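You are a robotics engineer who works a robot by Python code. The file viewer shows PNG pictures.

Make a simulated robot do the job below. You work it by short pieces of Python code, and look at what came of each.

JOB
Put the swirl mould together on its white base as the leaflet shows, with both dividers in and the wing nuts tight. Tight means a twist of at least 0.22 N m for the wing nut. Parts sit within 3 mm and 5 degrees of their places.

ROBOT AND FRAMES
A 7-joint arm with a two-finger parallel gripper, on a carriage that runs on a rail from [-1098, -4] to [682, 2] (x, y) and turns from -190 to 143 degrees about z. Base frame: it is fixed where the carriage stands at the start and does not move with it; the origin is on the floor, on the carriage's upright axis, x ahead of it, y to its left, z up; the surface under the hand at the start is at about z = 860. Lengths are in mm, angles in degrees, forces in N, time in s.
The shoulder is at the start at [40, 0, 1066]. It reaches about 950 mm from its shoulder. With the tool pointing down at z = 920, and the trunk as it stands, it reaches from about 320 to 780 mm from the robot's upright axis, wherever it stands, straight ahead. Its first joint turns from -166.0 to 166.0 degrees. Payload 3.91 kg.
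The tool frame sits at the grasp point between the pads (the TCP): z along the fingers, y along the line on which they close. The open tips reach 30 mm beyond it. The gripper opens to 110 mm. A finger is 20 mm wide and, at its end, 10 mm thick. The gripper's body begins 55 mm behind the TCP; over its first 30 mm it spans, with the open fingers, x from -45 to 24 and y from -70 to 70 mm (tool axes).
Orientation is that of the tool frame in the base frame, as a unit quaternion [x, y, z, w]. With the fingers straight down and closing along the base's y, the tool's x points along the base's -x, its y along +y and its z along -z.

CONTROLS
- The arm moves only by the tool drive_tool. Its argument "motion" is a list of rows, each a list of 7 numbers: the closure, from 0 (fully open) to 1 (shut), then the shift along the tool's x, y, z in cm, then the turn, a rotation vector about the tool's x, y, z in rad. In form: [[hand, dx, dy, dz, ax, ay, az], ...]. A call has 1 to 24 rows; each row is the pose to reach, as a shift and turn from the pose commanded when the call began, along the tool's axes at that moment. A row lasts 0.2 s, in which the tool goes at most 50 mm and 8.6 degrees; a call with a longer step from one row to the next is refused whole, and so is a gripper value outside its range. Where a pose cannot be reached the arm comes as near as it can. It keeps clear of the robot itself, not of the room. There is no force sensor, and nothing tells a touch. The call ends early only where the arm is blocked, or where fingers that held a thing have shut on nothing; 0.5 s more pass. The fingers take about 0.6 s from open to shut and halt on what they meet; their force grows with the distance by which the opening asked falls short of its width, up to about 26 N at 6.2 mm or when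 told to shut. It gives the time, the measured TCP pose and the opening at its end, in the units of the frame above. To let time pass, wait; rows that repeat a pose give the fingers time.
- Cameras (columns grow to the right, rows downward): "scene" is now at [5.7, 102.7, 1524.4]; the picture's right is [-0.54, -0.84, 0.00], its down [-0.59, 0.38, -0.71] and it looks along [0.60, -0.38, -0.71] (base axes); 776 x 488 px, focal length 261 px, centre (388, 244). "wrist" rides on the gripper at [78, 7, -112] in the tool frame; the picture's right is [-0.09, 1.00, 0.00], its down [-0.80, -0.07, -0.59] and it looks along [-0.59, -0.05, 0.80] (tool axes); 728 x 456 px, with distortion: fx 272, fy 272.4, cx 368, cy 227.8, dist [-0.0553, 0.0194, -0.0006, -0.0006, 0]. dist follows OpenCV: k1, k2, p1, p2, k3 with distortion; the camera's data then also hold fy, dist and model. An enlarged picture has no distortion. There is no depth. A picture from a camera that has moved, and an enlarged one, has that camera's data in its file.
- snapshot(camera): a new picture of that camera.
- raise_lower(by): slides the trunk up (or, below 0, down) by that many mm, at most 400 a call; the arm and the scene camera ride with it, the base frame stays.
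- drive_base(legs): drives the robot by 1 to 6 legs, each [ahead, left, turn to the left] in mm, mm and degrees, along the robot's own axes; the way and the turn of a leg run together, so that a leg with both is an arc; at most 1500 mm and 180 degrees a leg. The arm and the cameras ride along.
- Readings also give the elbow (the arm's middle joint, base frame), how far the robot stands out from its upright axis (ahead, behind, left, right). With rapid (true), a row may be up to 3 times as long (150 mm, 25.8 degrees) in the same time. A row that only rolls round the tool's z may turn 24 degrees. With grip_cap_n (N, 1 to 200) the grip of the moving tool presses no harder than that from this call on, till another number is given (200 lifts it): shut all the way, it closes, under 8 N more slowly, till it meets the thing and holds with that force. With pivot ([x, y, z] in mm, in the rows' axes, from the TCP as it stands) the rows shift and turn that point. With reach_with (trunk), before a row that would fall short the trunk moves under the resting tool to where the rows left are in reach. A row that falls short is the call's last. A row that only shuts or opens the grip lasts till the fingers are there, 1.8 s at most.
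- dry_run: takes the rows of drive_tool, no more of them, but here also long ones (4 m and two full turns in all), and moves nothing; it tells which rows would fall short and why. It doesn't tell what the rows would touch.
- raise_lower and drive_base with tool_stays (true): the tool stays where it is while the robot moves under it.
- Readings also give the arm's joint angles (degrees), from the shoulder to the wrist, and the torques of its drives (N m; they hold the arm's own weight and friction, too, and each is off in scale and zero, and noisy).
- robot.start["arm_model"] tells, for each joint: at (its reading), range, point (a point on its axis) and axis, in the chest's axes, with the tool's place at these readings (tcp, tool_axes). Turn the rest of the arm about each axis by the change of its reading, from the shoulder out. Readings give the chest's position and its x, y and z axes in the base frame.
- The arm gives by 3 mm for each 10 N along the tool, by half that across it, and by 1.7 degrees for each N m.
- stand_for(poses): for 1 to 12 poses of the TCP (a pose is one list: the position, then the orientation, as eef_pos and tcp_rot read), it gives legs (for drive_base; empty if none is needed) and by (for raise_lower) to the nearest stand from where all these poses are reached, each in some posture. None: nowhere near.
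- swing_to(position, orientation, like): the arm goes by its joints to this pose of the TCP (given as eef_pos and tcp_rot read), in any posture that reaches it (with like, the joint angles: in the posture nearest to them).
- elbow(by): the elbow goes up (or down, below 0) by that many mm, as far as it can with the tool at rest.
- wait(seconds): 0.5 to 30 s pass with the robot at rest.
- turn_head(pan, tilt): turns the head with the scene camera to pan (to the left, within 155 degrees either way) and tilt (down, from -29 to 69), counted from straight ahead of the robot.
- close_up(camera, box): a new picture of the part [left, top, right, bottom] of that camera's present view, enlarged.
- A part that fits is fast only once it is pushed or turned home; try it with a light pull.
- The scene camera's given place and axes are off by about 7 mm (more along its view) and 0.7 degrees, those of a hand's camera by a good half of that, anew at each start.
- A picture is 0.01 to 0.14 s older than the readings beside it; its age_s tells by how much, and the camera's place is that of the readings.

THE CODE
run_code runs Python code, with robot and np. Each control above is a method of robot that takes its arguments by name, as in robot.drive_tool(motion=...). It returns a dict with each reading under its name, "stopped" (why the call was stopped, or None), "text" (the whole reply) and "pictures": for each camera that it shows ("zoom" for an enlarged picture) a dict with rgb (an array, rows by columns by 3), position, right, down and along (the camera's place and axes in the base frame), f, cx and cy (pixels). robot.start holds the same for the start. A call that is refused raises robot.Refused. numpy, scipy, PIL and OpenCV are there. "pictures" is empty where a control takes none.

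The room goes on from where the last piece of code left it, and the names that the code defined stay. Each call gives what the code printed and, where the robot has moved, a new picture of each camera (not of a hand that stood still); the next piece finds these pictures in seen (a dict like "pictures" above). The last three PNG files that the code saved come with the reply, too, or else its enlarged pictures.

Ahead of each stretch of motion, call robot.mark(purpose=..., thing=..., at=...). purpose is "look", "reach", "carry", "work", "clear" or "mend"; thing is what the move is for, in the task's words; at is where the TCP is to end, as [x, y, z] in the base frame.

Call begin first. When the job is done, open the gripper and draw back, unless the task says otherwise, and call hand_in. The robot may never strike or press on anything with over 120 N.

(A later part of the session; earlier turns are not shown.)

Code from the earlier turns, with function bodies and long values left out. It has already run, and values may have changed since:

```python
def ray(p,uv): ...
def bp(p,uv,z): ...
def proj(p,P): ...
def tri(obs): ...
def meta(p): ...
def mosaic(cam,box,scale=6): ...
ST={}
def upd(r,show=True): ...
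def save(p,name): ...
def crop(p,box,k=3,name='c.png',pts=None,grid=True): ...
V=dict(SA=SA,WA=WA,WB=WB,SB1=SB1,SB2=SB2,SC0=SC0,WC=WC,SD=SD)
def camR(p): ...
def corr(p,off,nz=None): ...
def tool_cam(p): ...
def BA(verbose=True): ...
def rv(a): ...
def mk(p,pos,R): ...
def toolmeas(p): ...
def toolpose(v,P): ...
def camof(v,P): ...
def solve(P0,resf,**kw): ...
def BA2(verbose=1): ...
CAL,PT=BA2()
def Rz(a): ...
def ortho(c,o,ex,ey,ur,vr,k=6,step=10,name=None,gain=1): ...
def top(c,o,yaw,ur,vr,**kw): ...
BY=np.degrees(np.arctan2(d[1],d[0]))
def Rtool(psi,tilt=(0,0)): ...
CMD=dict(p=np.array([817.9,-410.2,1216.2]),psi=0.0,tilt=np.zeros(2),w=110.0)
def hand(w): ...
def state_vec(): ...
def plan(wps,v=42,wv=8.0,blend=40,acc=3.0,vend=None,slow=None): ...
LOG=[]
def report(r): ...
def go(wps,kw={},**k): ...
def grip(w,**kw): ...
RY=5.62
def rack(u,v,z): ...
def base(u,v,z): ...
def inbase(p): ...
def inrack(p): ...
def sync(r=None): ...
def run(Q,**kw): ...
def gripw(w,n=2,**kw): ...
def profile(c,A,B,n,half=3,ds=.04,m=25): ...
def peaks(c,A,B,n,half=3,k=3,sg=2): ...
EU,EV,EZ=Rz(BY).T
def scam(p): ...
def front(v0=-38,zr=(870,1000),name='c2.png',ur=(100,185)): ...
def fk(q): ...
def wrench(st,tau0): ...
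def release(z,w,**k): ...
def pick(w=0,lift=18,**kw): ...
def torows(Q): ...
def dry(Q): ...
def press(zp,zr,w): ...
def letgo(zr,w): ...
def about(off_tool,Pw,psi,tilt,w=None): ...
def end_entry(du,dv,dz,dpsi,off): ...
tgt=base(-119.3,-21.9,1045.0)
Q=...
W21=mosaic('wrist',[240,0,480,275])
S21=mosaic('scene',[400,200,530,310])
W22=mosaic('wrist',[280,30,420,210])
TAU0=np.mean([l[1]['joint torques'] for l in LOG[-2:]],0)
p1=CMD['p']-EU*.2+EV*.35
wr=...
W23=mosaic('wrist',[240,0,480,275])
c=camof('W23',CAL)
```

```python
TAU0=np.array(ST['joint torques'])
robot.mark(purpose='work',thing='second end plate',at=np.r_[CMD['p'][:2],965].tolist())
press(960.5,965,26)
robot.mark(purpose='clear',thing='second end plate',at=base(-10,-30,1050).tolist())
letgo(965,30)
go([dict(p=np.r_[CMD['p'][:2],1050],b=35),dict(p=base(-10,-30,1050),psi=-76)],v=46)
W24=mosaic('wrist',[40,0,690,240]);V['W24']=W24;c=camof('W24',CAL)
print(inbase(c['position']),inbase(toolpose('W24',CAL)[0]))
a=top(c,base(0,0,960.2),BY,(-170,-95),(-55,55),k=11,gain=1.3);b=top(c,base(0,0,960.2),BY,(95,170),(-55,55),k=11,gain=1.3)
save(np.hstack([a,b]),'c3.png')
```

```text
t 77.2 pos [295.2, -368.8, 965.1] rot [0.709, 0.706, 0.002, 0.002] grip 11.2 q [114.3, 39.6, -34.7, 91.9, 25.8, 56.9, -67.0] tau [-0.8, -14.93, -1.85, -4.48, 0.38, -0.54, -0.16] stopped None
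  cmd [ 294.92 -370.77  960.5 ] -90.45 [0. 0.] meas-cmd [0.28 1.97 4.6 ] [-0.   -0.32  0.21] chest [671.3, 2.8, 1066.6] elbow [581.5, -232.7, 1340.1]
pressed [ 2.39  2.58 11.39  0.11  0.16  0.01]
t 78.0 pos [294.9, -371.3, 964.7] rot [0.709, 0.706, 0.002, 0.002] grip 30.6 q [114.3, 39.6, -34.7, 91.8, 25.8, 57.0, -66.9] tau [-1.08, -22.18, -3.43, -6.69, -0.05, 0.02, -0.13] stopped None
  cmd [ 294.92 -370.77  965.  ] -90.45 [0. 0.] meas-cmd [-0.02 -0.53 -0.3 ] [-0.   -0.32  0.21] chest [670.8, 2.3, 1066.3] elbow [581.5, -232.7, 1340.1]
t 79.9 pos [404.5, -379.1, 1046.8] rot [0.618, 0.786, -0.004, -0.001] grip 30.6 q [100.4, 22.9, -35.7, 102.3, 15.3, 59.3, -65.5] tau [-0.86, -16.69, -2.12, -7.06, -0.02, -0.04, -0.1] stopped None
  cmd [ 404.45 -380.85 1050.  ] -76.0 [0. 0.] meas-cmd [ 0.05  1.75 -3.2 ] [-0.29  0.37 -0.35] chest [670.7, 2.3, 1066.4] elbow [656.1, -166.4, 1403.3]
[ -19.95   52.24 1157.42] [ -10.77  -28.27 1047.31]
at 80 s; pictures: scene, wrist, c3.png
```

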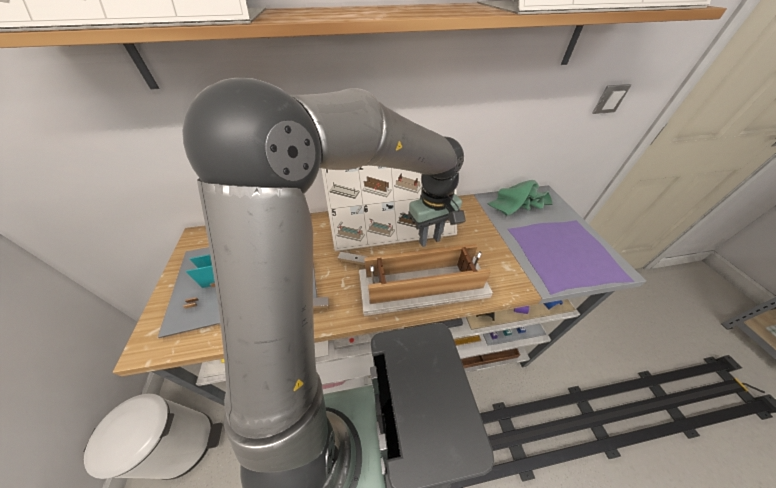

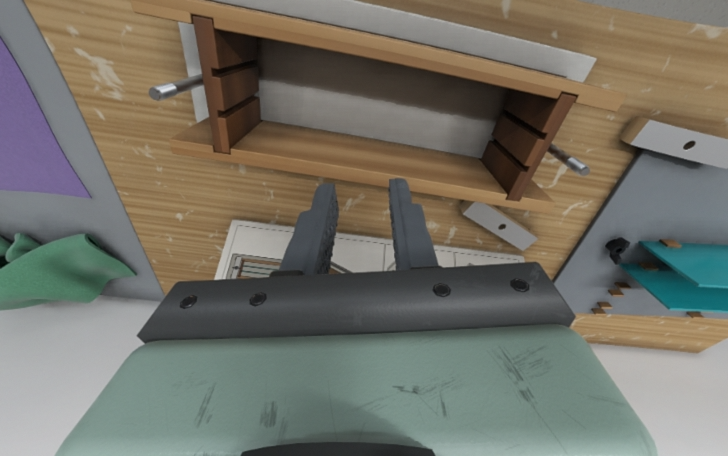

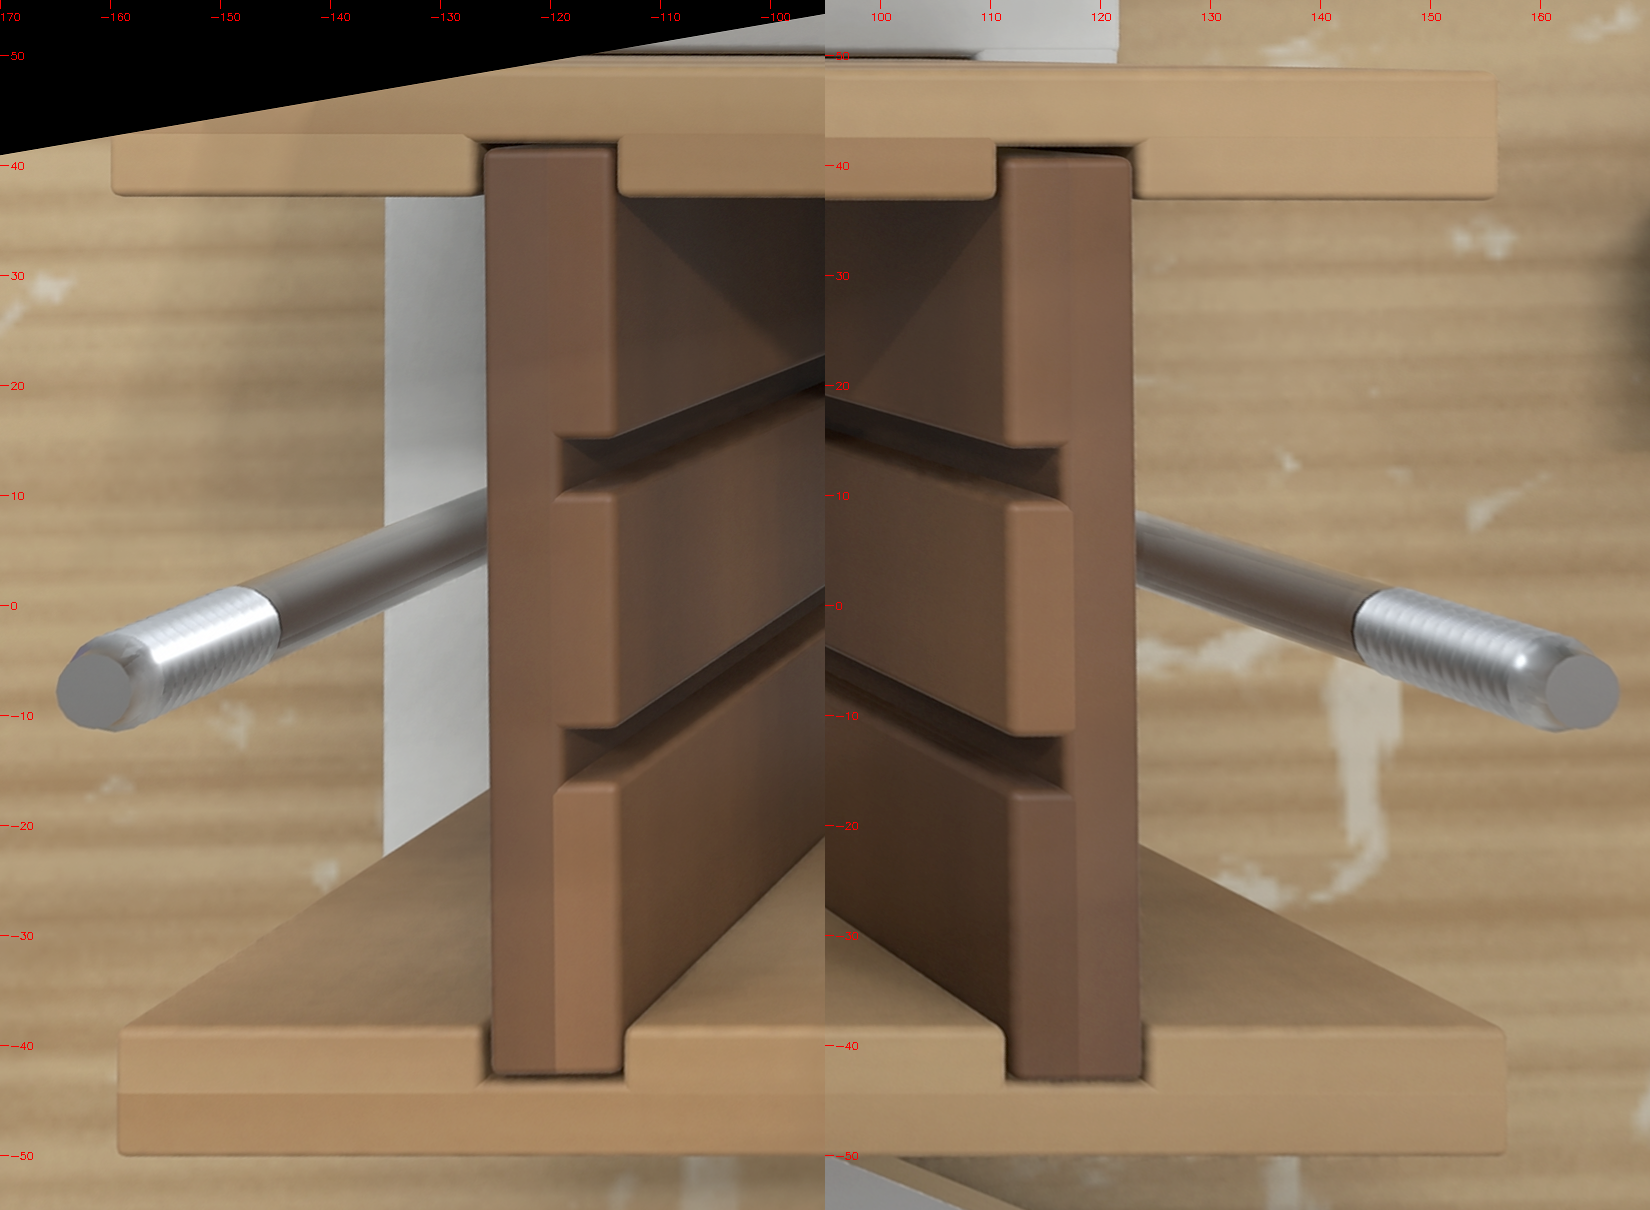

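```python
g=rack(127.8,101.3,952.4)
robot.mark(purpose='reach',thing='first divider',at=g.tolist())
Q=plan([dict(p=g+[0,0,95],psi=RY,b=40),dict(p=g)],v=46,wv=8.2,acc=3.5)
if dry(Q): run(Q)
W25=mosaic('wrist',[240,0,480,275]);V['W25']=W25
a=top(camof('W25',CAL),rack(0,0,950.35),RY,(25,180),(80,125),k=10)
b=top(camof('W25',CAL),rack(0,0,876),RY,(25,180),(80,125),k=10)
save(np.vstack([a,b]),'c3.png')
print(inrack(toolpose('W25',CAL)[0]),inrack(camof('W25',CAL)['position']))
```

```text
16 rows; every row is in reach
t 83.4 pos [899.2, -465.3, 951.9] rot [-0.051, 0.999, 0.001, 0.0] grip 30.6 q [62.1, 29.4, -7.5, 104.6, 4.9, 46.4, -77.9] tau [-1.21, -19.96, -0.78, -6.36, 0.07, -0.09, -0.2] stopped None
  cmd [ 900.1  -466.11  952.4 ] 5.62 [0. 0.] meas-cmd [-0.9   0.81 -0.5 ] [0.11 0.01 0.22] chest [670.7, 2.3, 1066.4] elbow [811.1, -193.1, 1376.3]
[126.98 102.23 952.15] [  47.09  112.37 1062.62]
at 83 s; pictures: scene, wrist, c3.png
```

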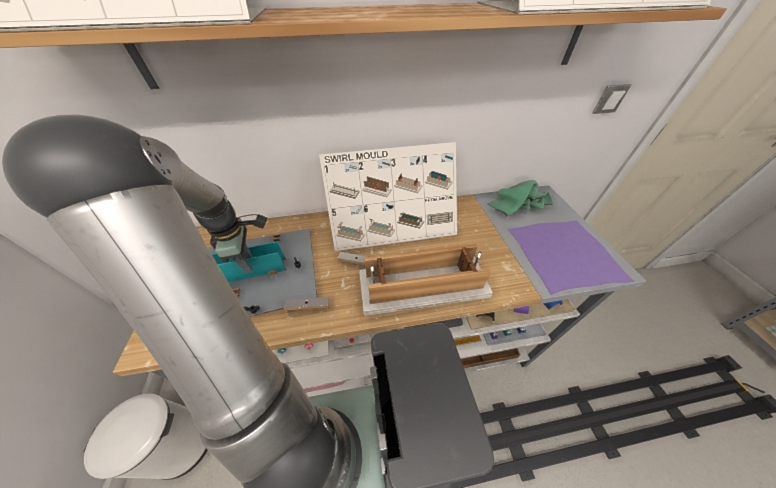

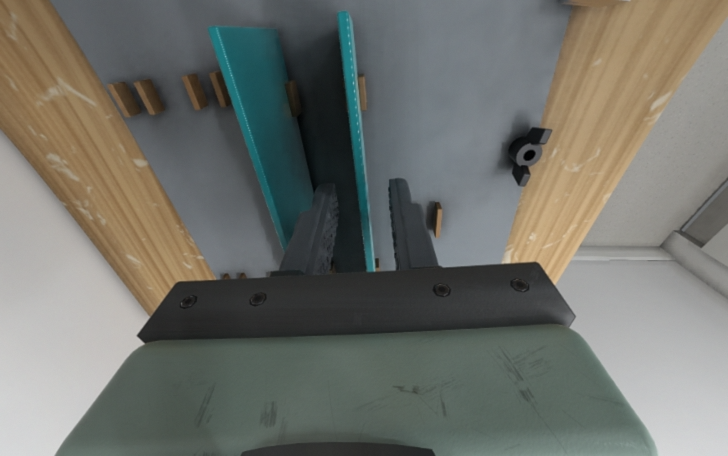

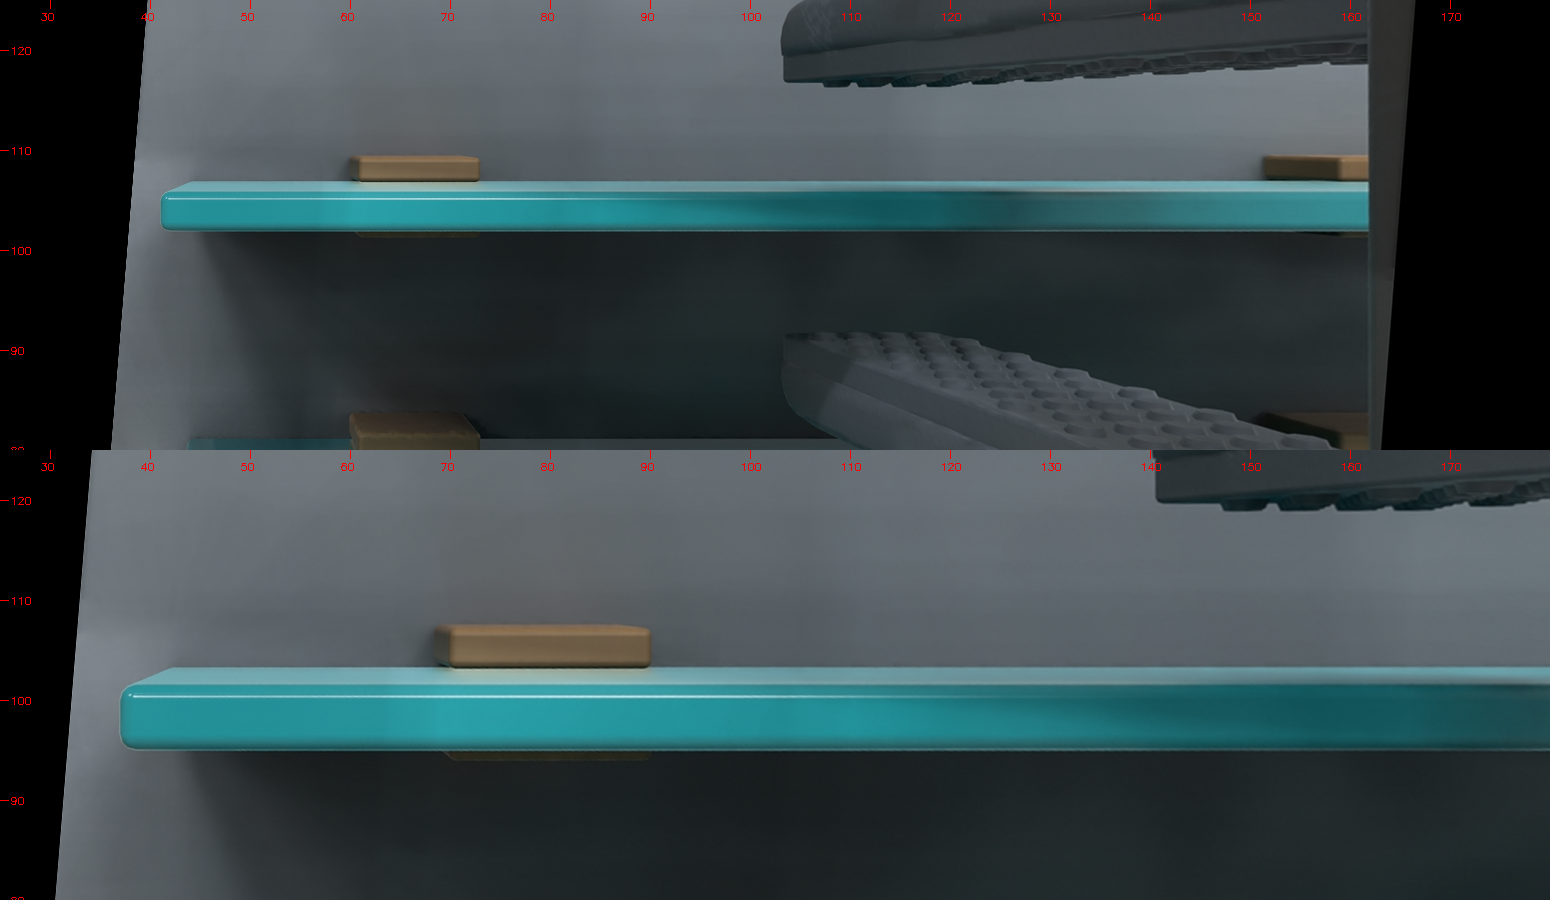

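```python
def pick(w=0,lift=18,d=(0,0,0),dpsi=0,**kw):
    q=state_vec();q[:3]+=d;q[3]+=dpsi;rows=[]
    if np.any(d): a=q.copy();a[6]=max(w,CMD['w']-8);rows.append(a)
    q[6]=w;rows+=[q.copy() for _ in range(3)]
    for dz in np.array([1.5,5,10,15,18])*lift/18: 
        q2=q.copy();q2[2]+=dz;rows.append(q2)
    return run(rows,**kw)
RU,RV,_=Rz(RY).T
robot.mark(purpose='carry',thing='first divider',at=base(-31.3,-14.5,972).tolist())
pick(d=-1.3*RV,dpsi=-.1)
assert 2<ST['grip_width']<5
tgt=base(-31.3,-14.5,1053.5)
Q=plan([dict(p=CMD['p']+[0,0,130],b=50),dict(p=base(-31.3,-14.5,1102),psi=BY-.1,b=16),dict(p=tgt)],v=42,acc=4.5)
Q=np.vstack([Q,Q[-1:]]);print(Q[:,:4])
if dry(Q): run(Q)
TAU0=np.array(ST['joint torques'])
def divlook(name,v0):
    W=mosaic('wrist',[230,0,520,275]);V[name]=W;c=camof(name,CAL)
    print(inbase(c['position']),inbase(toolpose(name,CAL)[0]))
    a=top(c,base(0,0,960.2),BY,(-130,100),(-55,55),k=7,gain=1.3);b=top(c,base(0,0,960.2),BY,(-130,-130+230*7/20),(v0-12,v0+10),k=20,gain=1.3,step=2)
    n=min(a.shape[1],b.shape[1]);save(np.vstack([a[:,:n],b[:,:n]]),'c3.png')
    for vv in (-50,50,v0+2):
        for u in ((-105,-60,-20,20,70) if abs(vv)>40 else (-105,-80,-50,-20)): print(vv,u,peaks(c,base(u-5,vv,960.2),base(u+5,vv,960.2),EV,k=2))
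    S=mosaic('scene',[350,200,500,300])
    a=ortho(scam(S),base(0,v0+2,0),-EU,EZ,(-135,-85),(945,1060),k=8);b=ortho(scam(S),base(0,v0+2,0),-EU,EZ,(85,135),(945,1060),k=8)
    save(np.hstack([a,b]),'c2.png');return S
S26=divlook('W26',-13.75)
```

```text
t 85.7 pos [900.7, -467.3, 971.4] rot [-0.046, 0.999, 0.0, -0.001] grip 3.6 q [61.8, 27.8, -7.8, 103.6, 4.7, 48.9, -77.1] tau [-1.13, -20.22, -0.73, -6.92, -0.05, 0.06, -0.17] stopped None
  cmd [ 900.23 -467.4   970.4 ] 5.52 [0. 0.] meas-cmd [0.47 0.1  1.  ] [-0.01  0.11 -0.25] chest [670.8, 2.3, 1066.4] elbow [806.1, -185.6, 1382.8]
[[ 900.23 -467.4   975.96    5.52]
 [ 900.23 -467.4   990.37    5.52]
 [ 900.23 -467.4  1013.68    5.52]
 [ 900.23 -467.4  1045.91    5.52]
 [ 891.26 -465.62 1084.05    5.4 ]
 [ 855.82 -458.6  1100.42    4.95]
 [ 815.57 -450.62 1100.66    4.43]
 [ 775.33 -442.65 1100.79    3.92]
 [ 735.08 -434.67 1100.91    3.4 ]
 [ 694.83 -426.69 1101.04    2.88]
 [ 654.58 -418.72 1101.16    2.37]
 [ 614.34 -410.74 1101.29    1.85]
 [ 574.09 -402.76 1101.41    1.33]
 [ 533.84 -394.79 1101.53    0.82]
 [ 493.6  -386.81 1101.66    0.3 ]
 [ 453.35 -378.84 1101.78   -0.21]
 [ 414.33 -371.1  1101.9    -0.72]
 [ 385.39 -365.37 1095.3    -1.09]
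 [ 383.43 -364.98 1072.67   -1.11]
 [ 383.43 -364.98 1058.65   -1.11]
 [ 383.43 -364.98 1053.5    -1.11]
 [ 383.43 -364.98 1053.5    -1.11]]
22 rows; every row is in reach
t 90.2 pos [383.3, -364.6, 1054.2] rot [0.01, 1.0, 0.001, 0.002] grip 3.6 q [108.3, 21.9, -29.6, 101.4, 12.5, 60.1, -141.2] tau [-0.37, -17.54, -1.86, -7.79, 0.12, 0.08, -0.12] stopped None
  cmd [ 383.43 -364.98 1053.5 ] -1.11 [0. 0.] meas-cmd [-0.13  0.38  0.7 ] [ 0.11 -0.23 -0.03] chest [670.7, 2.1, 1066.8] elbow [639.0, -153.8, 1404.6]
[-112.25   -3.47 1163.76] [ -31.99  -14.1  1053.6 ]
-50 -105 [(-1.49, 477), (-0.53, 219)]
-50 -60 [(-1.49, 395), (-0.53, 168)]
-50 -20 [(-1.48, 284), (-0.53, 155)]
-50 20 [(-1.46, 49), (-0.52, 27)]
-50 70 [(2.87, 8), (-0.43, 4)]
50 -105 [(-0.91, 148), (-1.61, 51)]
50 -60 [(-0.89, 222), (-1.62, 43)]
50 -20 [(-0.87, 214), (-1.57, 46)]
50 20 [(-0.84, 181), (-1.53, 47)]
50 70 [(-0.81, 119), (-1.48, 43)]
-11.75 -105 [(-0.46, 403), (-2.84, 20)]
-11.75 -80 [(-0.57, 234), (-2.85, 7)]
-11.75 -50 [(-0.66, 205), (-2.83, 6)]
-11.75 -20 [(-0.81, 222), (-2.82, 27)]
at 90 s; pictures: scene, wrist, c3.png, c2.png
```

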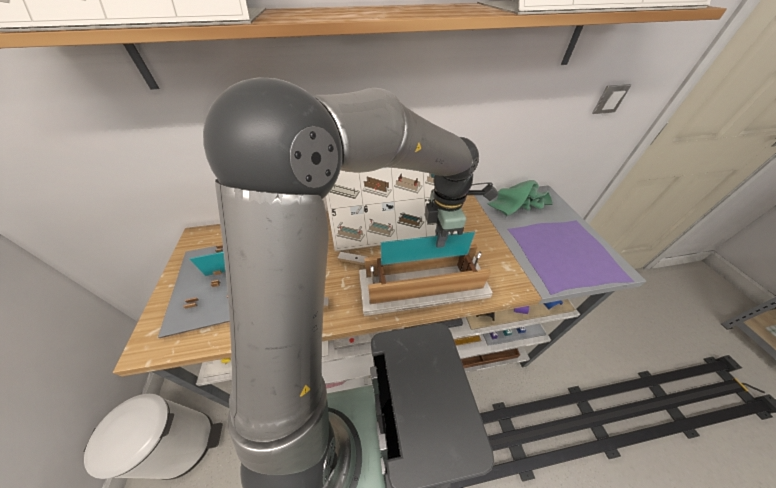

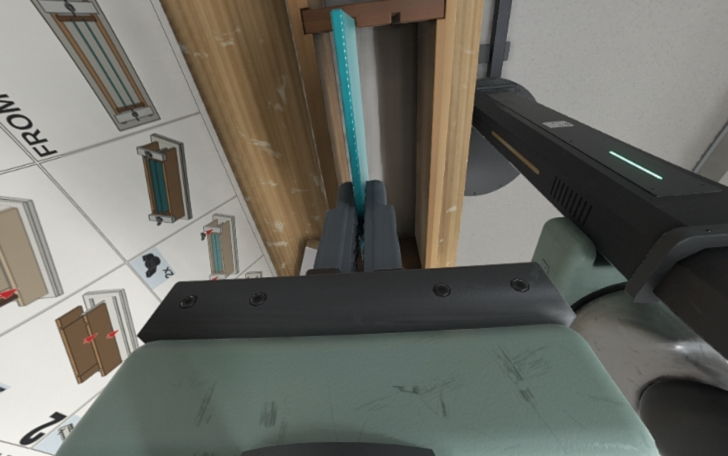

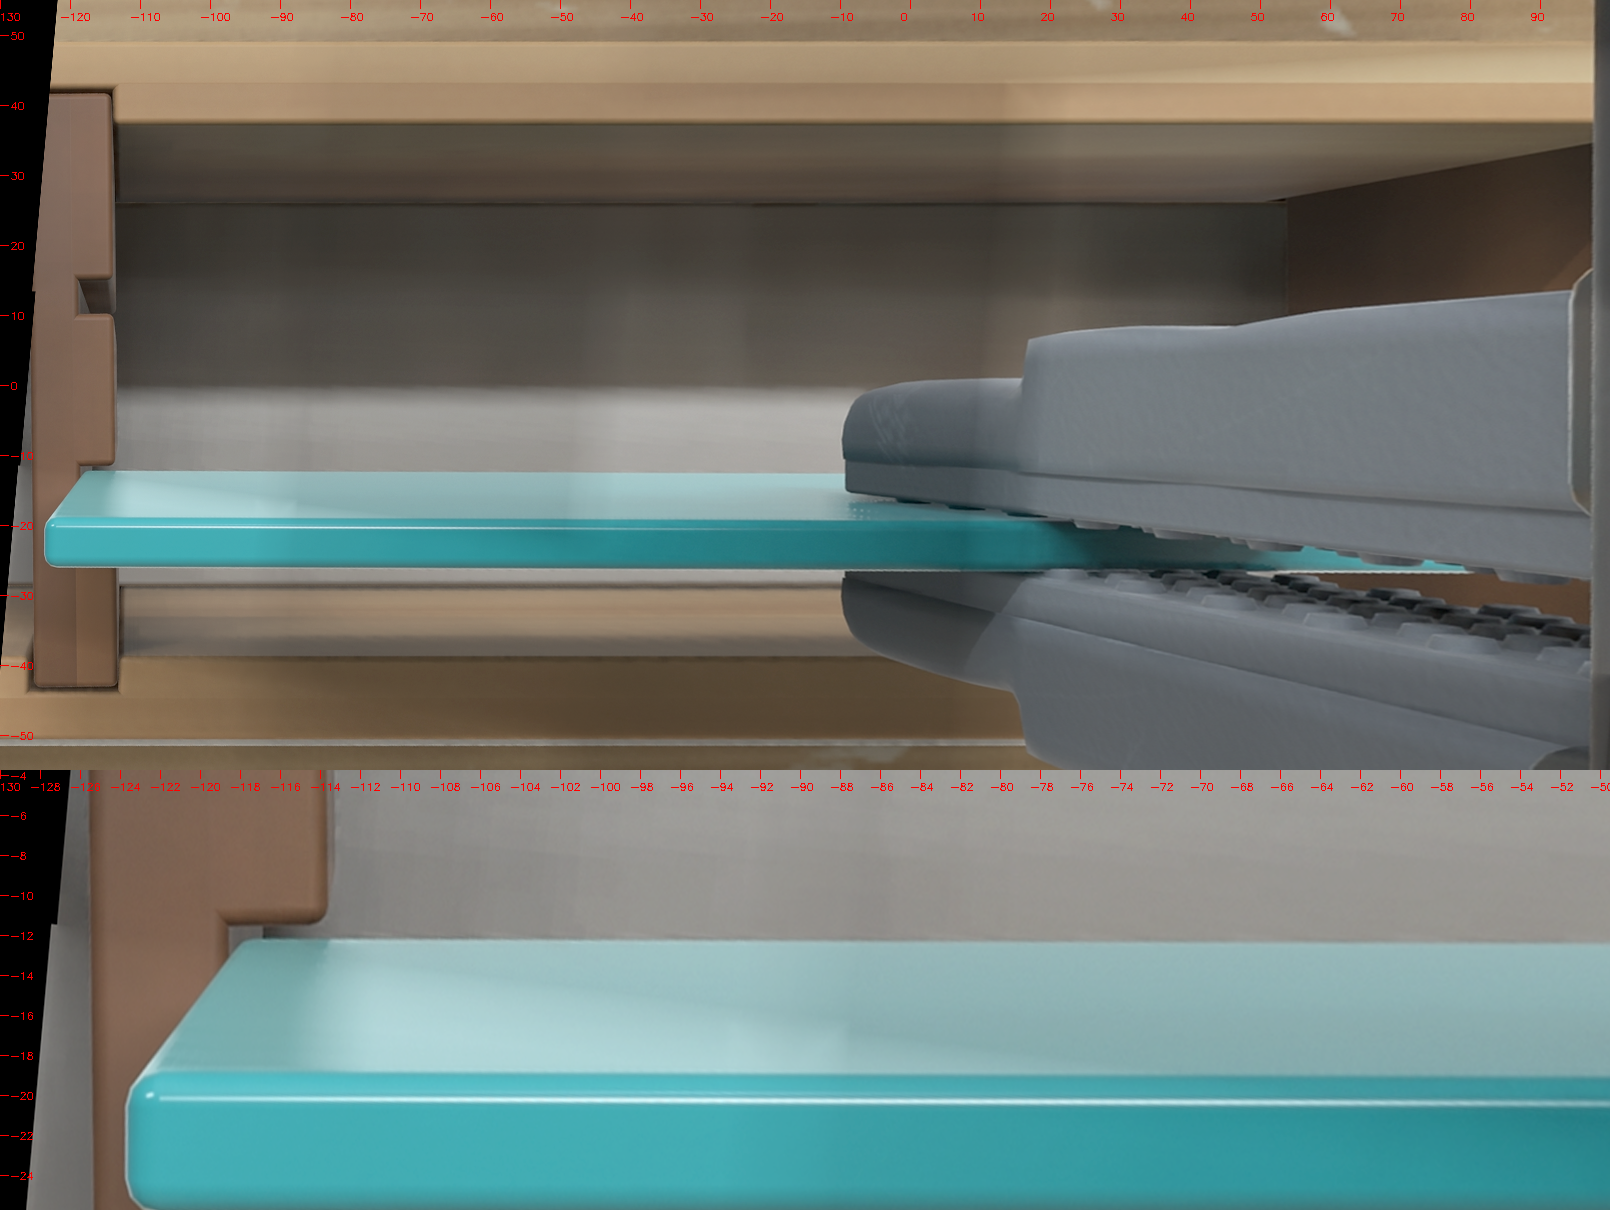

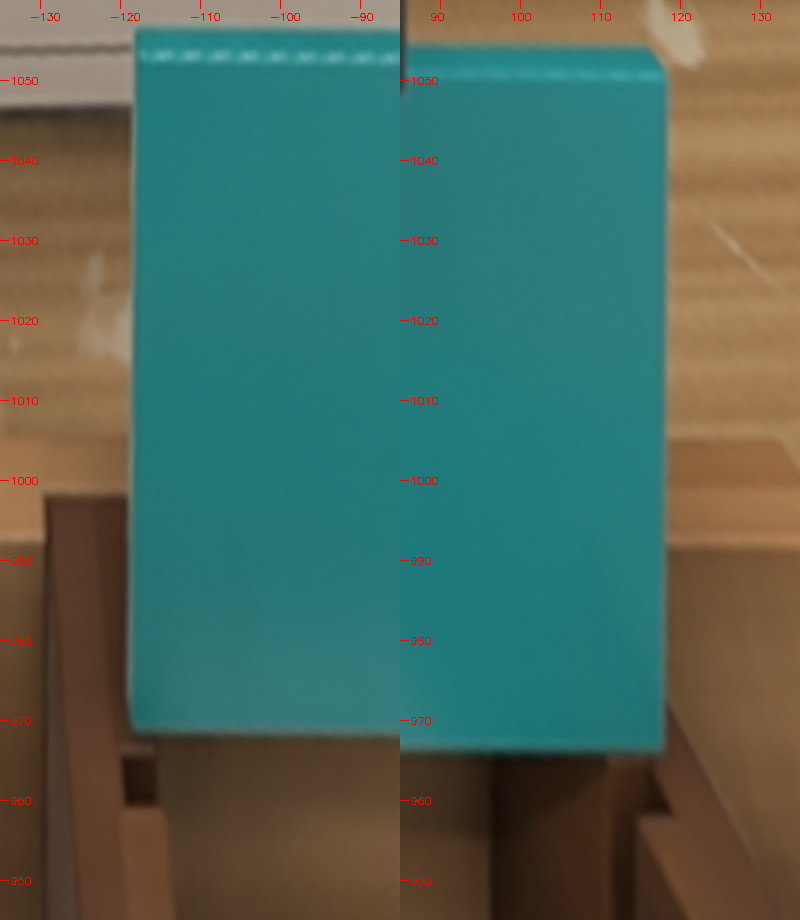

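```python
p1=CMD['p']+EU*.1
go([dict(p=p1+[0,0,-12.5])],v=3,acc=1.5)
wr=wrench(ST,TAU0);print(wr)
S27=divlook('W27',-13.75)
```

```text
t 91.7 pos [383.1, -364.6, 1041.6] rot [0.01, 1.0, 0.001, 0.002] grip 3.6 q [108.5, 22.8, -29.3, 102.2, 13.1, 58.5, -141.7] tau [-0.82, -17.37, -1.79, -7.55, -0.01, 0.09, -0.23] stopped None
  cmd [ 383.53 -364.98 1041.  ] -1.11 [0. 0.] meas-cmd [-0.43  0.38  0.6 ] [ 0.11 -0.23 -0.03] chest [670.7, 2.2, 1066.8] elbow [636.7, -161.6, 1406.1]
[-0.79 -0.28  0.42 -0.02 -0.21 -0.11]
[-111.6    -2.96 1151.11] [ -31.35  -13.59 1040.95]
-50 -105 [(0.19, 357), (0.42, 249)]
-50 -60 [(0.2, 305), (0.46, 207)]
-50 -20 [(0.21, 221), (0.51, 172)]
-50 20 [(-2.25, 10), (-1.89, 10)]
-50 70 [(0.19, 5), (0.82, 4)]
50 -105 [(-0.36, 117), (-1.06, 45)]
50 -60 [(-0.34, 208), (-1.05, 43)]
50 -20 [(-0.3, 266), (-1.0, 48)]
50 20 [(-0.26, 203), (-0.94, 42)]
50 70 [(-0.24, 141), (-0.87, 45)]
-11.75 -105 [(0.58, 425), (0.19, 13)]
-11.75 -80 [(0.48, 258), (-2.55, 10)]
-11.75 -50 [(0.38, 233), (-2.7, 13)]
-11.75 -20 [(0.25, 241), (-1.64, 42)]
at 92 s; pictures: scene, wrist, c3.png, c2.png
```

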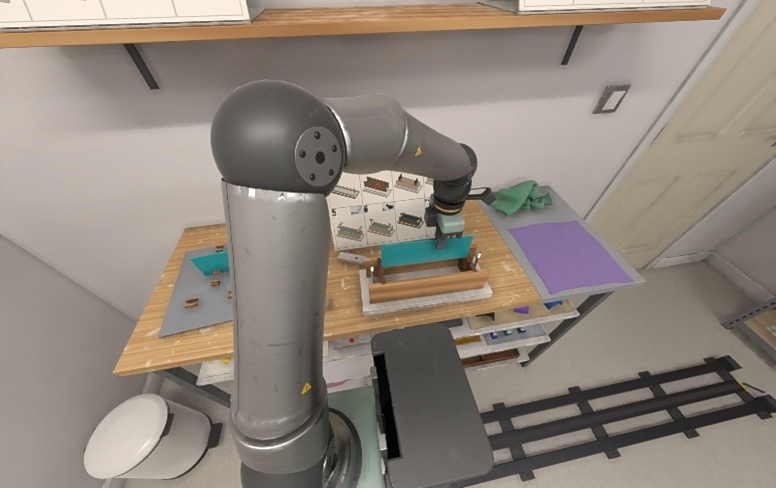

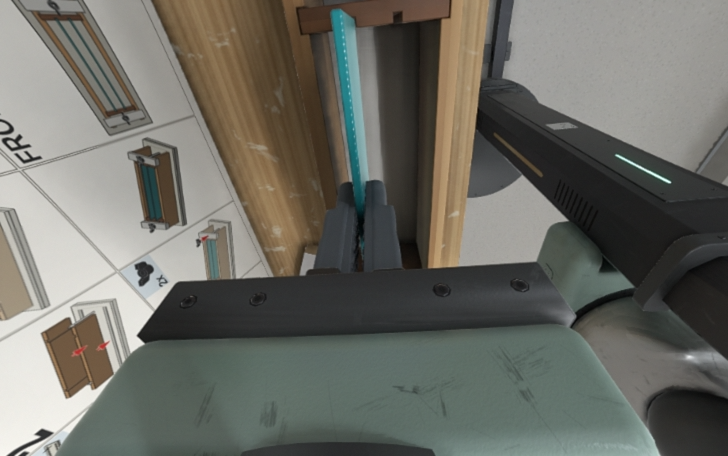

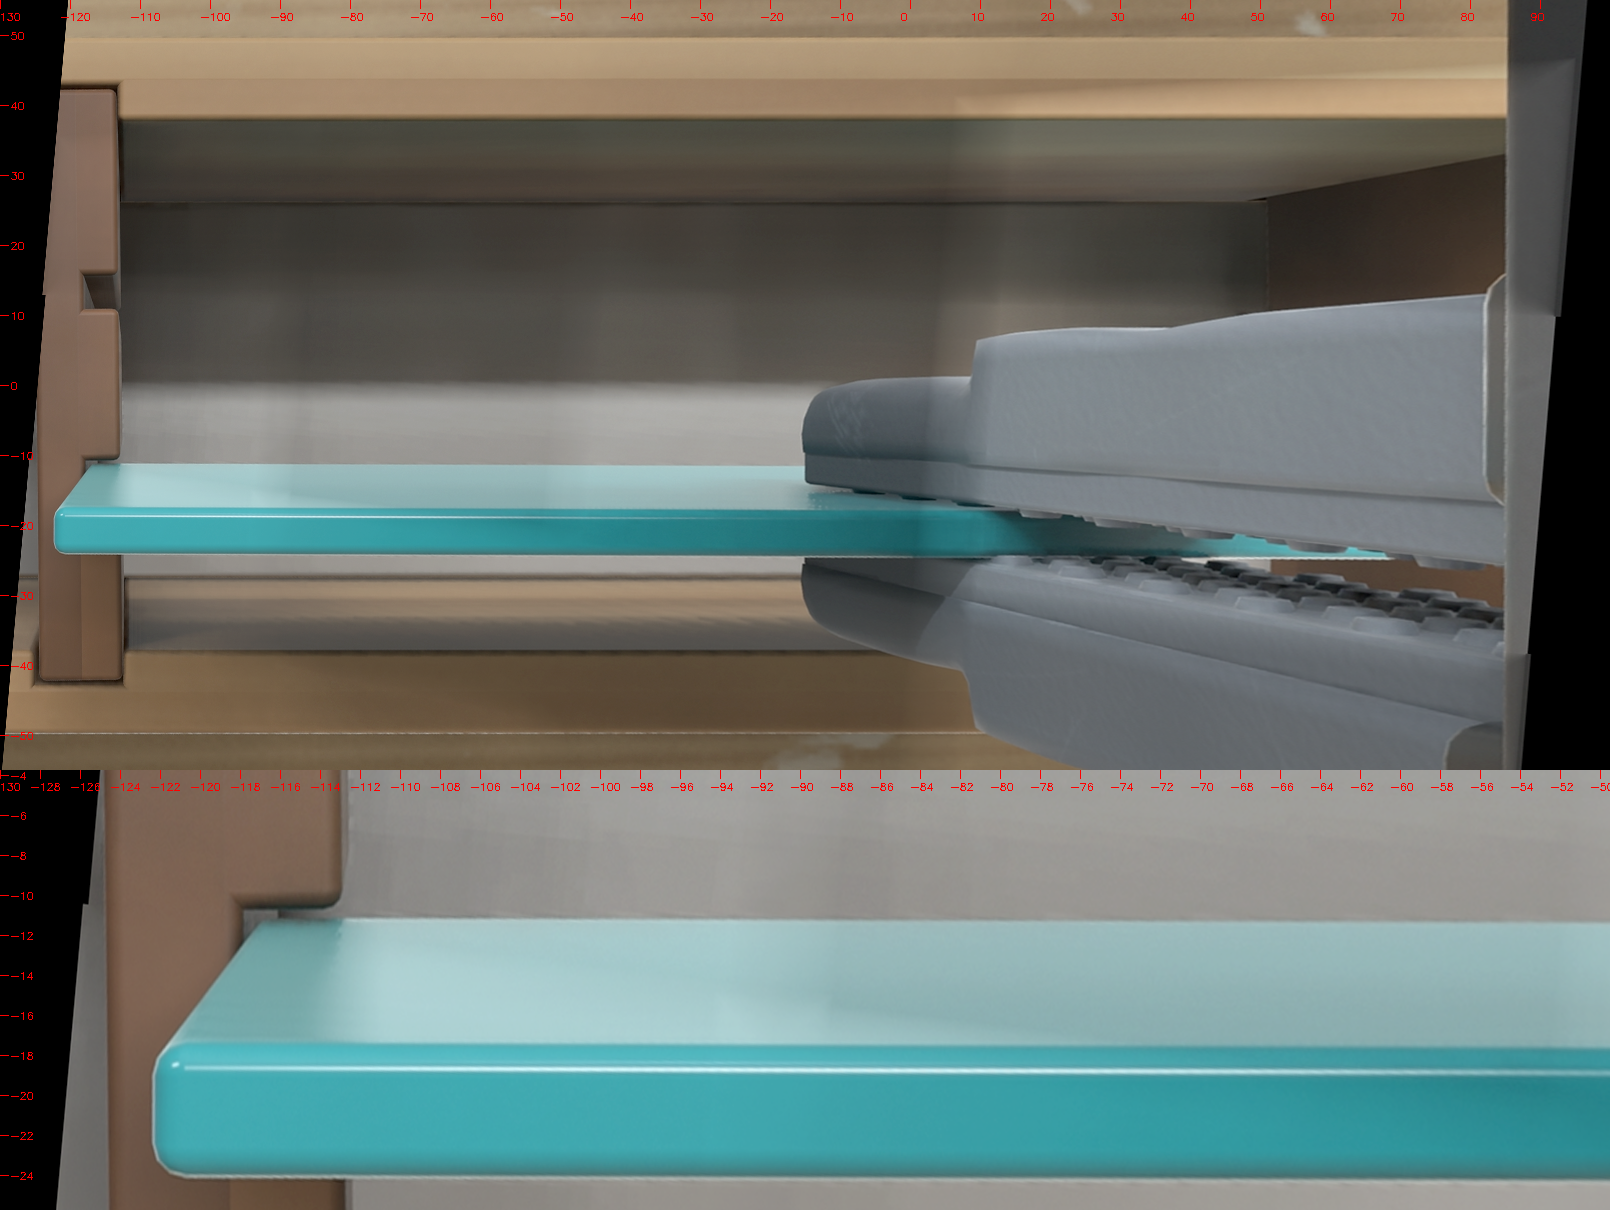

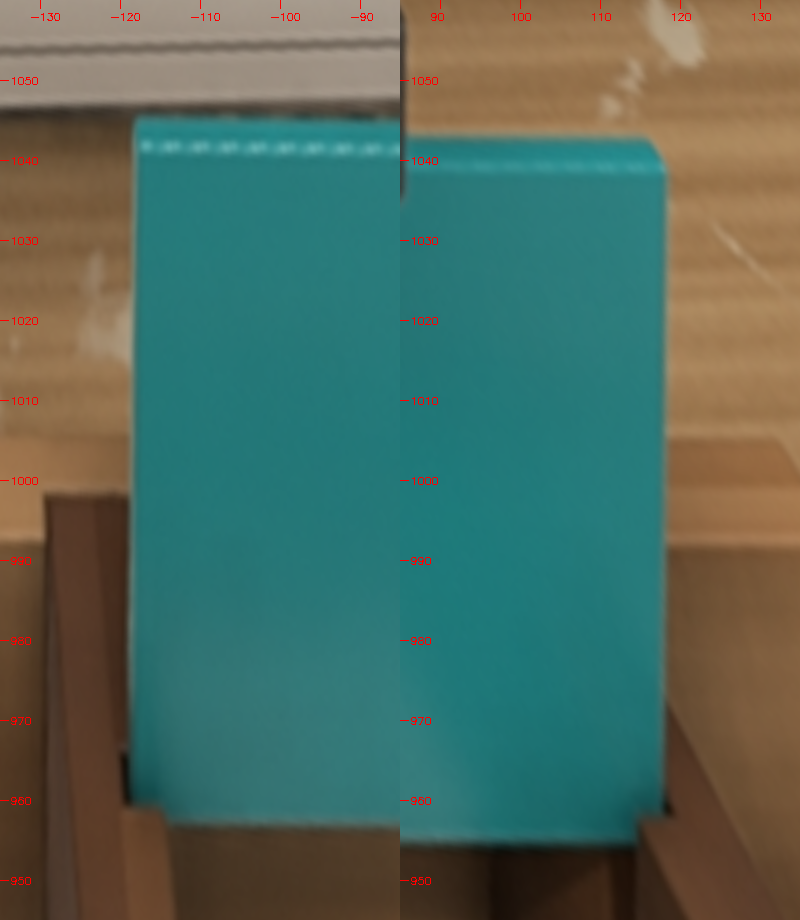

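```python
p1=CMD['p']+EU*.3
go([dict(p=np.r_[p1[:2],1008],tilt=[0,.15])],v=9,acc=1.5)
wr=wrench(ST,TAU0);print(wr)
if wr[2]<3 and ST['eef_pos'][2]-CMD['p'][2]<2 and abs(ST['tcp_rot'][3])<.006:
    go([dict(p=np.r_[p1[:2],972.5]+EU*.1)],v=9,acc=2);print(wrench(ST,TAU0))
S28=divlook('W28',-13.75)
```

```text
t 93.1 pos [382.8, -364.5, 1008.8] rot [0.01, 1.0, 0.001, 0.002] grip 3.6 q [109.4, 25.2, -28.4, 104.4, 14.7, 54.2, -143.0] tau [-0.14, -17.62, -1.89, -6.79, 0.1, -0.02, -0.11] stopped None
  cmd [ 383.83 -364.99 1008.  ] -1.11 [0.   0.15] meas-cmd [-1.03  0.49  0.8 ] [ 0.11 -0.38 -0.03] chest [670.8, 2.3, 1066.8] elbow [629.4, -174.2, 1396.6]
[-2.17 -2.85  1.15  0.61 -0.54  0.01]
t 94.5 pos [385.0, -365.8, 972.3] rot [0.009, 1.0, 0.001, 0.003] grip 3.6 q [110.5, 28.3, -27.0, 106.3, 16.7, 49.5, -144.6] tau [-1.05, -18.65, -2.05, -7.42, 0.1, -0.02, 0.03] stopped None
  cmd [ 383.93 -364.99  972.5 ] -1.11 [0.   0.15] meas-cmd [ 1.07 -0.81 -0.2 ] [ 0.11 -0.49  0.08] chest [670.7, 2.3, 1066.8] elbow [623.3, -189.9, 1382.4]
[-3.69 -2.23 -1.64  0.38 -0.93  0.15]
[-111.75   -4.69 1082.03] [-31.25 -15.16 972.03]
-50 -105 [(-0.44, 127), (-2.65, 10)]
-50 -60 [(-0.65, 93), (-0.16, 47)]
-50 -20 [(-0.4, 87), (-0.65, 84)]
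-50 20 [(2.79, 1), (1.2, 0)]
-50 70 []
50 -105 [(1.78, 221), (-1.7, 122)]
50 -60 [(2.7, 669), (-1.62, 98)]
50 -20 [(-1.55, 101), (-2.17, 32)]
50 20 [(-2.38, 3), (-2.12, 3)]
50 70 []
-11.75 -105 [(1.79, 574), (-2.29, 502)]
-11.75 -80 [(1.79, 410), (-2.29, 390)]
-11.75 -50 [(-2.34, 381), (1.78, 251)]
-11.75 -20 [(0.82, 55), (-2.84, 50)]
at 95 s; pictures: scene, wrist, c3.png, c2.png
```

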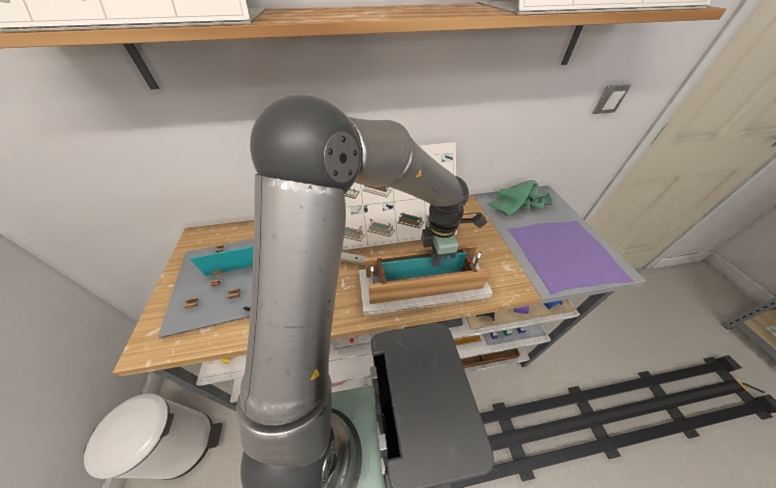

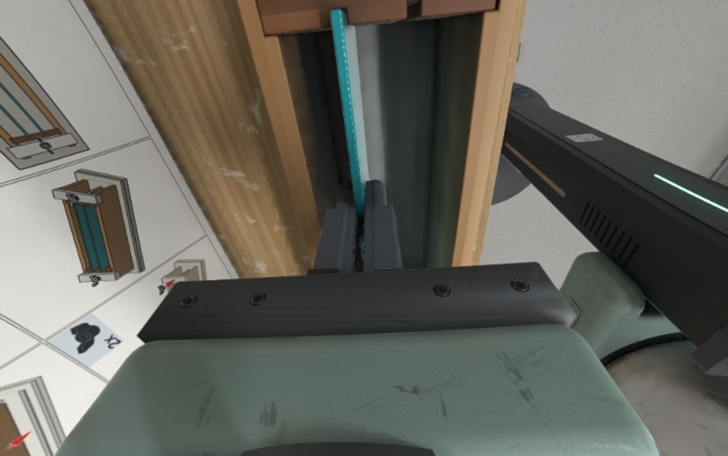

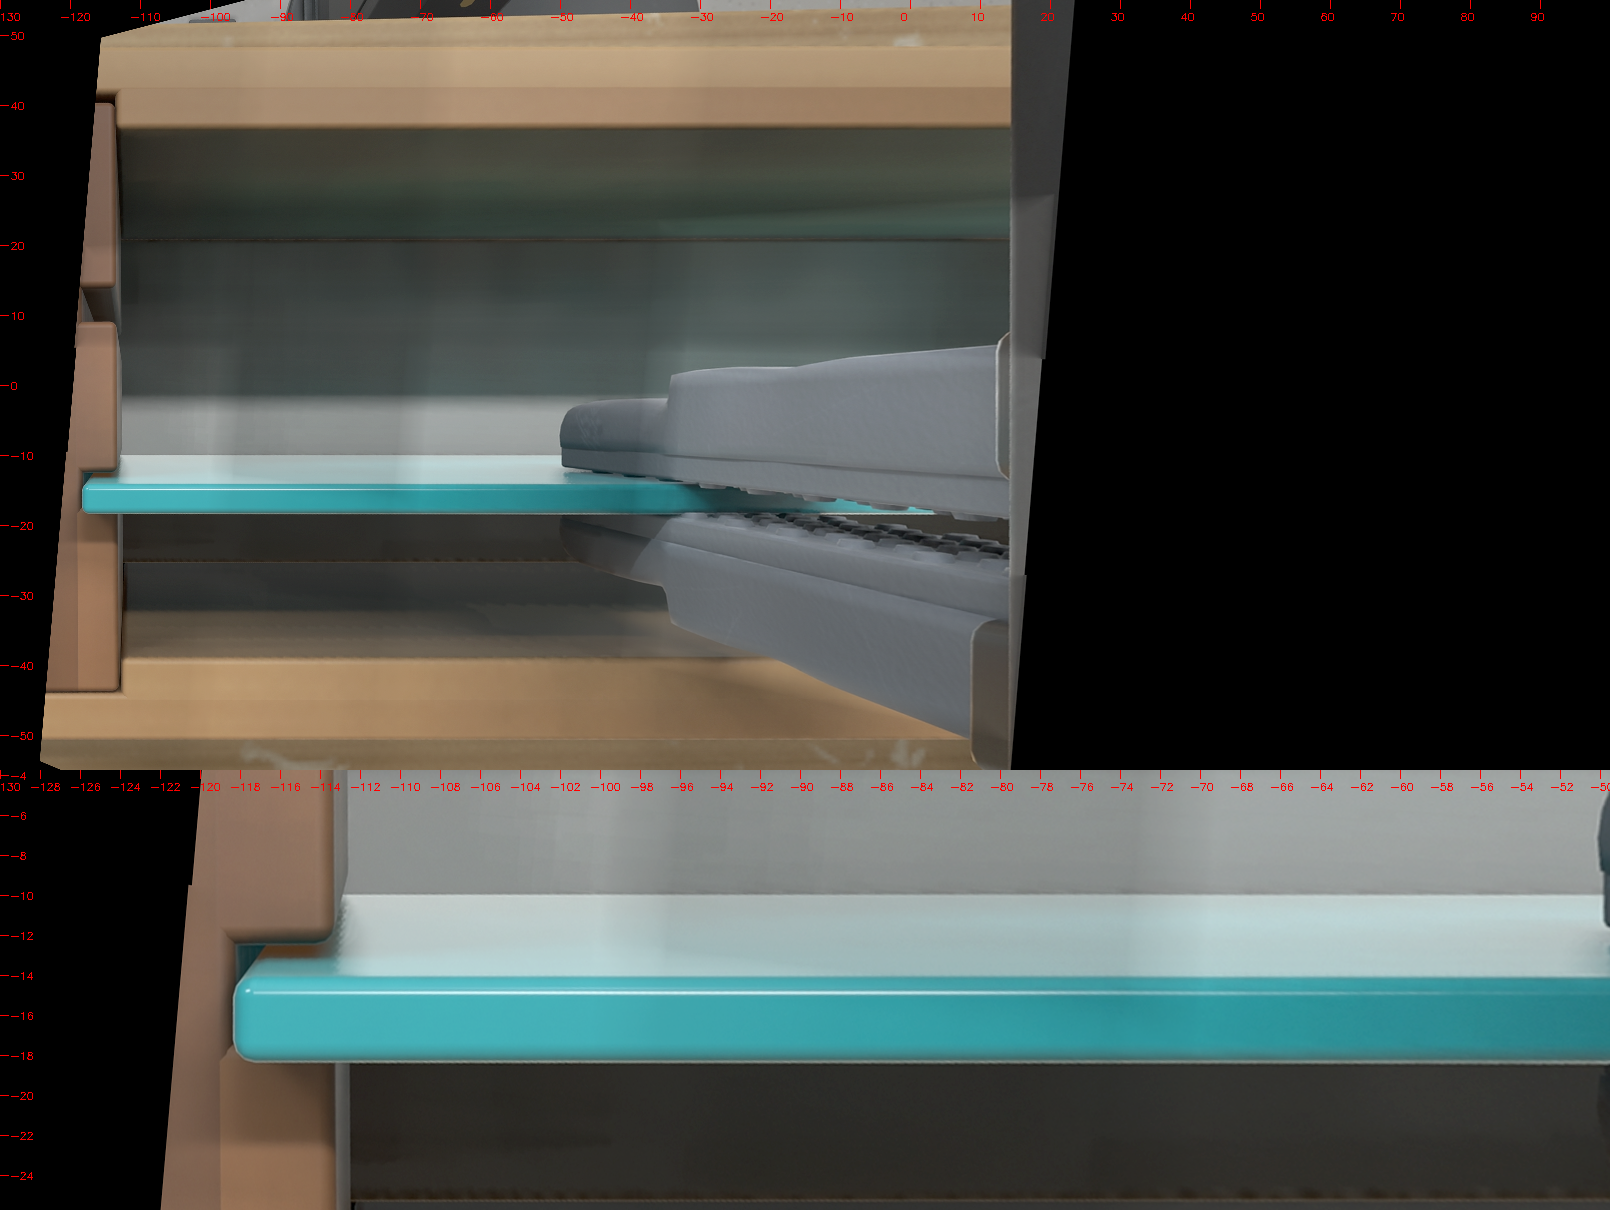

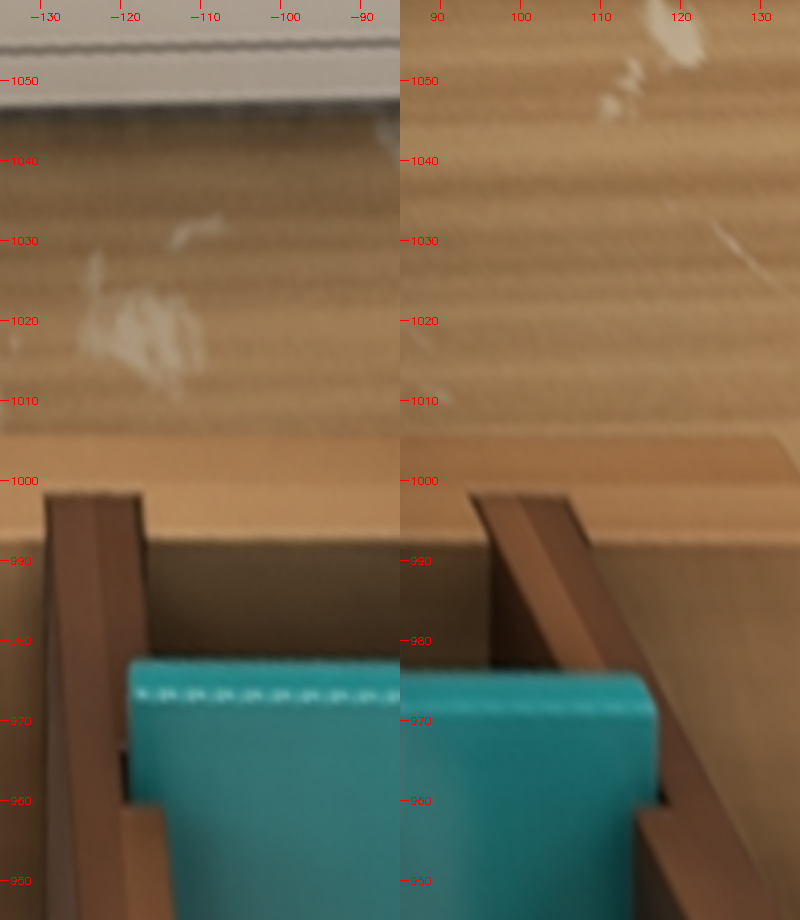

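```python
TAU0=np.array(ST['joint torques'])
robot.mark(purpose='work',thing='first divider',at=np.r_[CMD['p'][:2],971].tolist())
press(967.3,965,26)
robot.mark(purpose='clear',thing='first divider',at=np.r_[CMD['p'][:2],1050].tolist())
letgo(971,17)
g=rack(127.8,55.1,952.4)
robot.mark(purpose='reach',thing='second divider',at=g.tolist())
Q=plan([dict(p=np.r_[CMD['p'][:2],1050],tilt=[0,0],b=35),dict(p=g+[0,0,95],psi=RY-.05,w=30,b=40),dict(p=g)],v=46,wv=8.2,acc=3.5)
if dry(Q): run(Q)
W29=mosaic('wrist',[240,0,480,275]);V['W29']=W29
a=top(camof('W29',CAL),rack(0,0,950.35),RY,(25,180),(35,80),k=10)
b=top(camof('W29',CAL),rack(0,0,876),RY,(25,180),(35,80),k=10)
save(np.vstack([a,b]),'c3.png')
print(inrack(toolpose('W29',CAL)[0]),inrack(camof('W29',CAL)['position']))
S29=front(-11.75,(940,1000),ur=(85,150))
```

```text
t 95.2 pos [383.6, -364.9, 971.0] rot [0.009, 1.0, -0.001, 0.0] grip 3.6 q [110.4, 28.4, -27.0, 106.5, 16.6, 49.0, -144.5] tau [-0.61, -15.52, -1.55, -5.23, 0.15, -0.13, -0.15] stopped None
  cmd [ 383.93 -364.99  967.3 ] -1.11 [0.   0.15] meas-cmd [-0.33  0.09  3.7 ] [-0.11 -0.15  0.08] chest [671.0, 2.5, 1067.0] elbow [621.3, -189.7, 1384.9]
pressed [ 0.4  -1.21  7.58  0.49  0.12 -0.18]
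t 95.9 pos [384.8, -364.3, 970.6] rot [0.009, 1.0, -0.001, 0.0] grip 17.5 q [110.5, 28.3, -26.9, 106.7, 16.6, 48.8, -144.6] tau [-1.17, -18.31, -2.75, -6.61, -0.1, 0.1, -0.13] stopped None
  cmd [ 383.93 -364.99  971.  ] -1.11 [0.   0.15] meas-cmd [ 0.87  0.69 -0.4 ] [-0.11 -0.15  0.08] chest [670.8, 2.3, 1066.7] elbow [622.2, -186.5, 1384.4]
19 rows; every row is in reach
t 100.3 pos [906.0, -511.9, 952.3] rot [-0.047, 0.999, 0.001, 0.003] grip 28.5 q [61.1, 35.3, -11.5, 94.6, 8.9, 51.0, -81.5] tau [-0.33, -21.93, -1.27, -6.43, 0.05, -0.08, -0.18] stopped None
  cmd [ 904.63 -512.08  952.4 ] 5.57 [0. 0.] meas-cmd [ 1.37  0.18 -0.1 ] [ 0.13 -0.34 -0.18] chest [670.8, 2.3, 1066.8] elbow [824.9, -221.8, 1352.9]
[128.33  55.33 952.03] [  47.87   66.14 1062.03]
at 100 s; pictures: scene, wrist, c3.png, c1.png, c2.png
```

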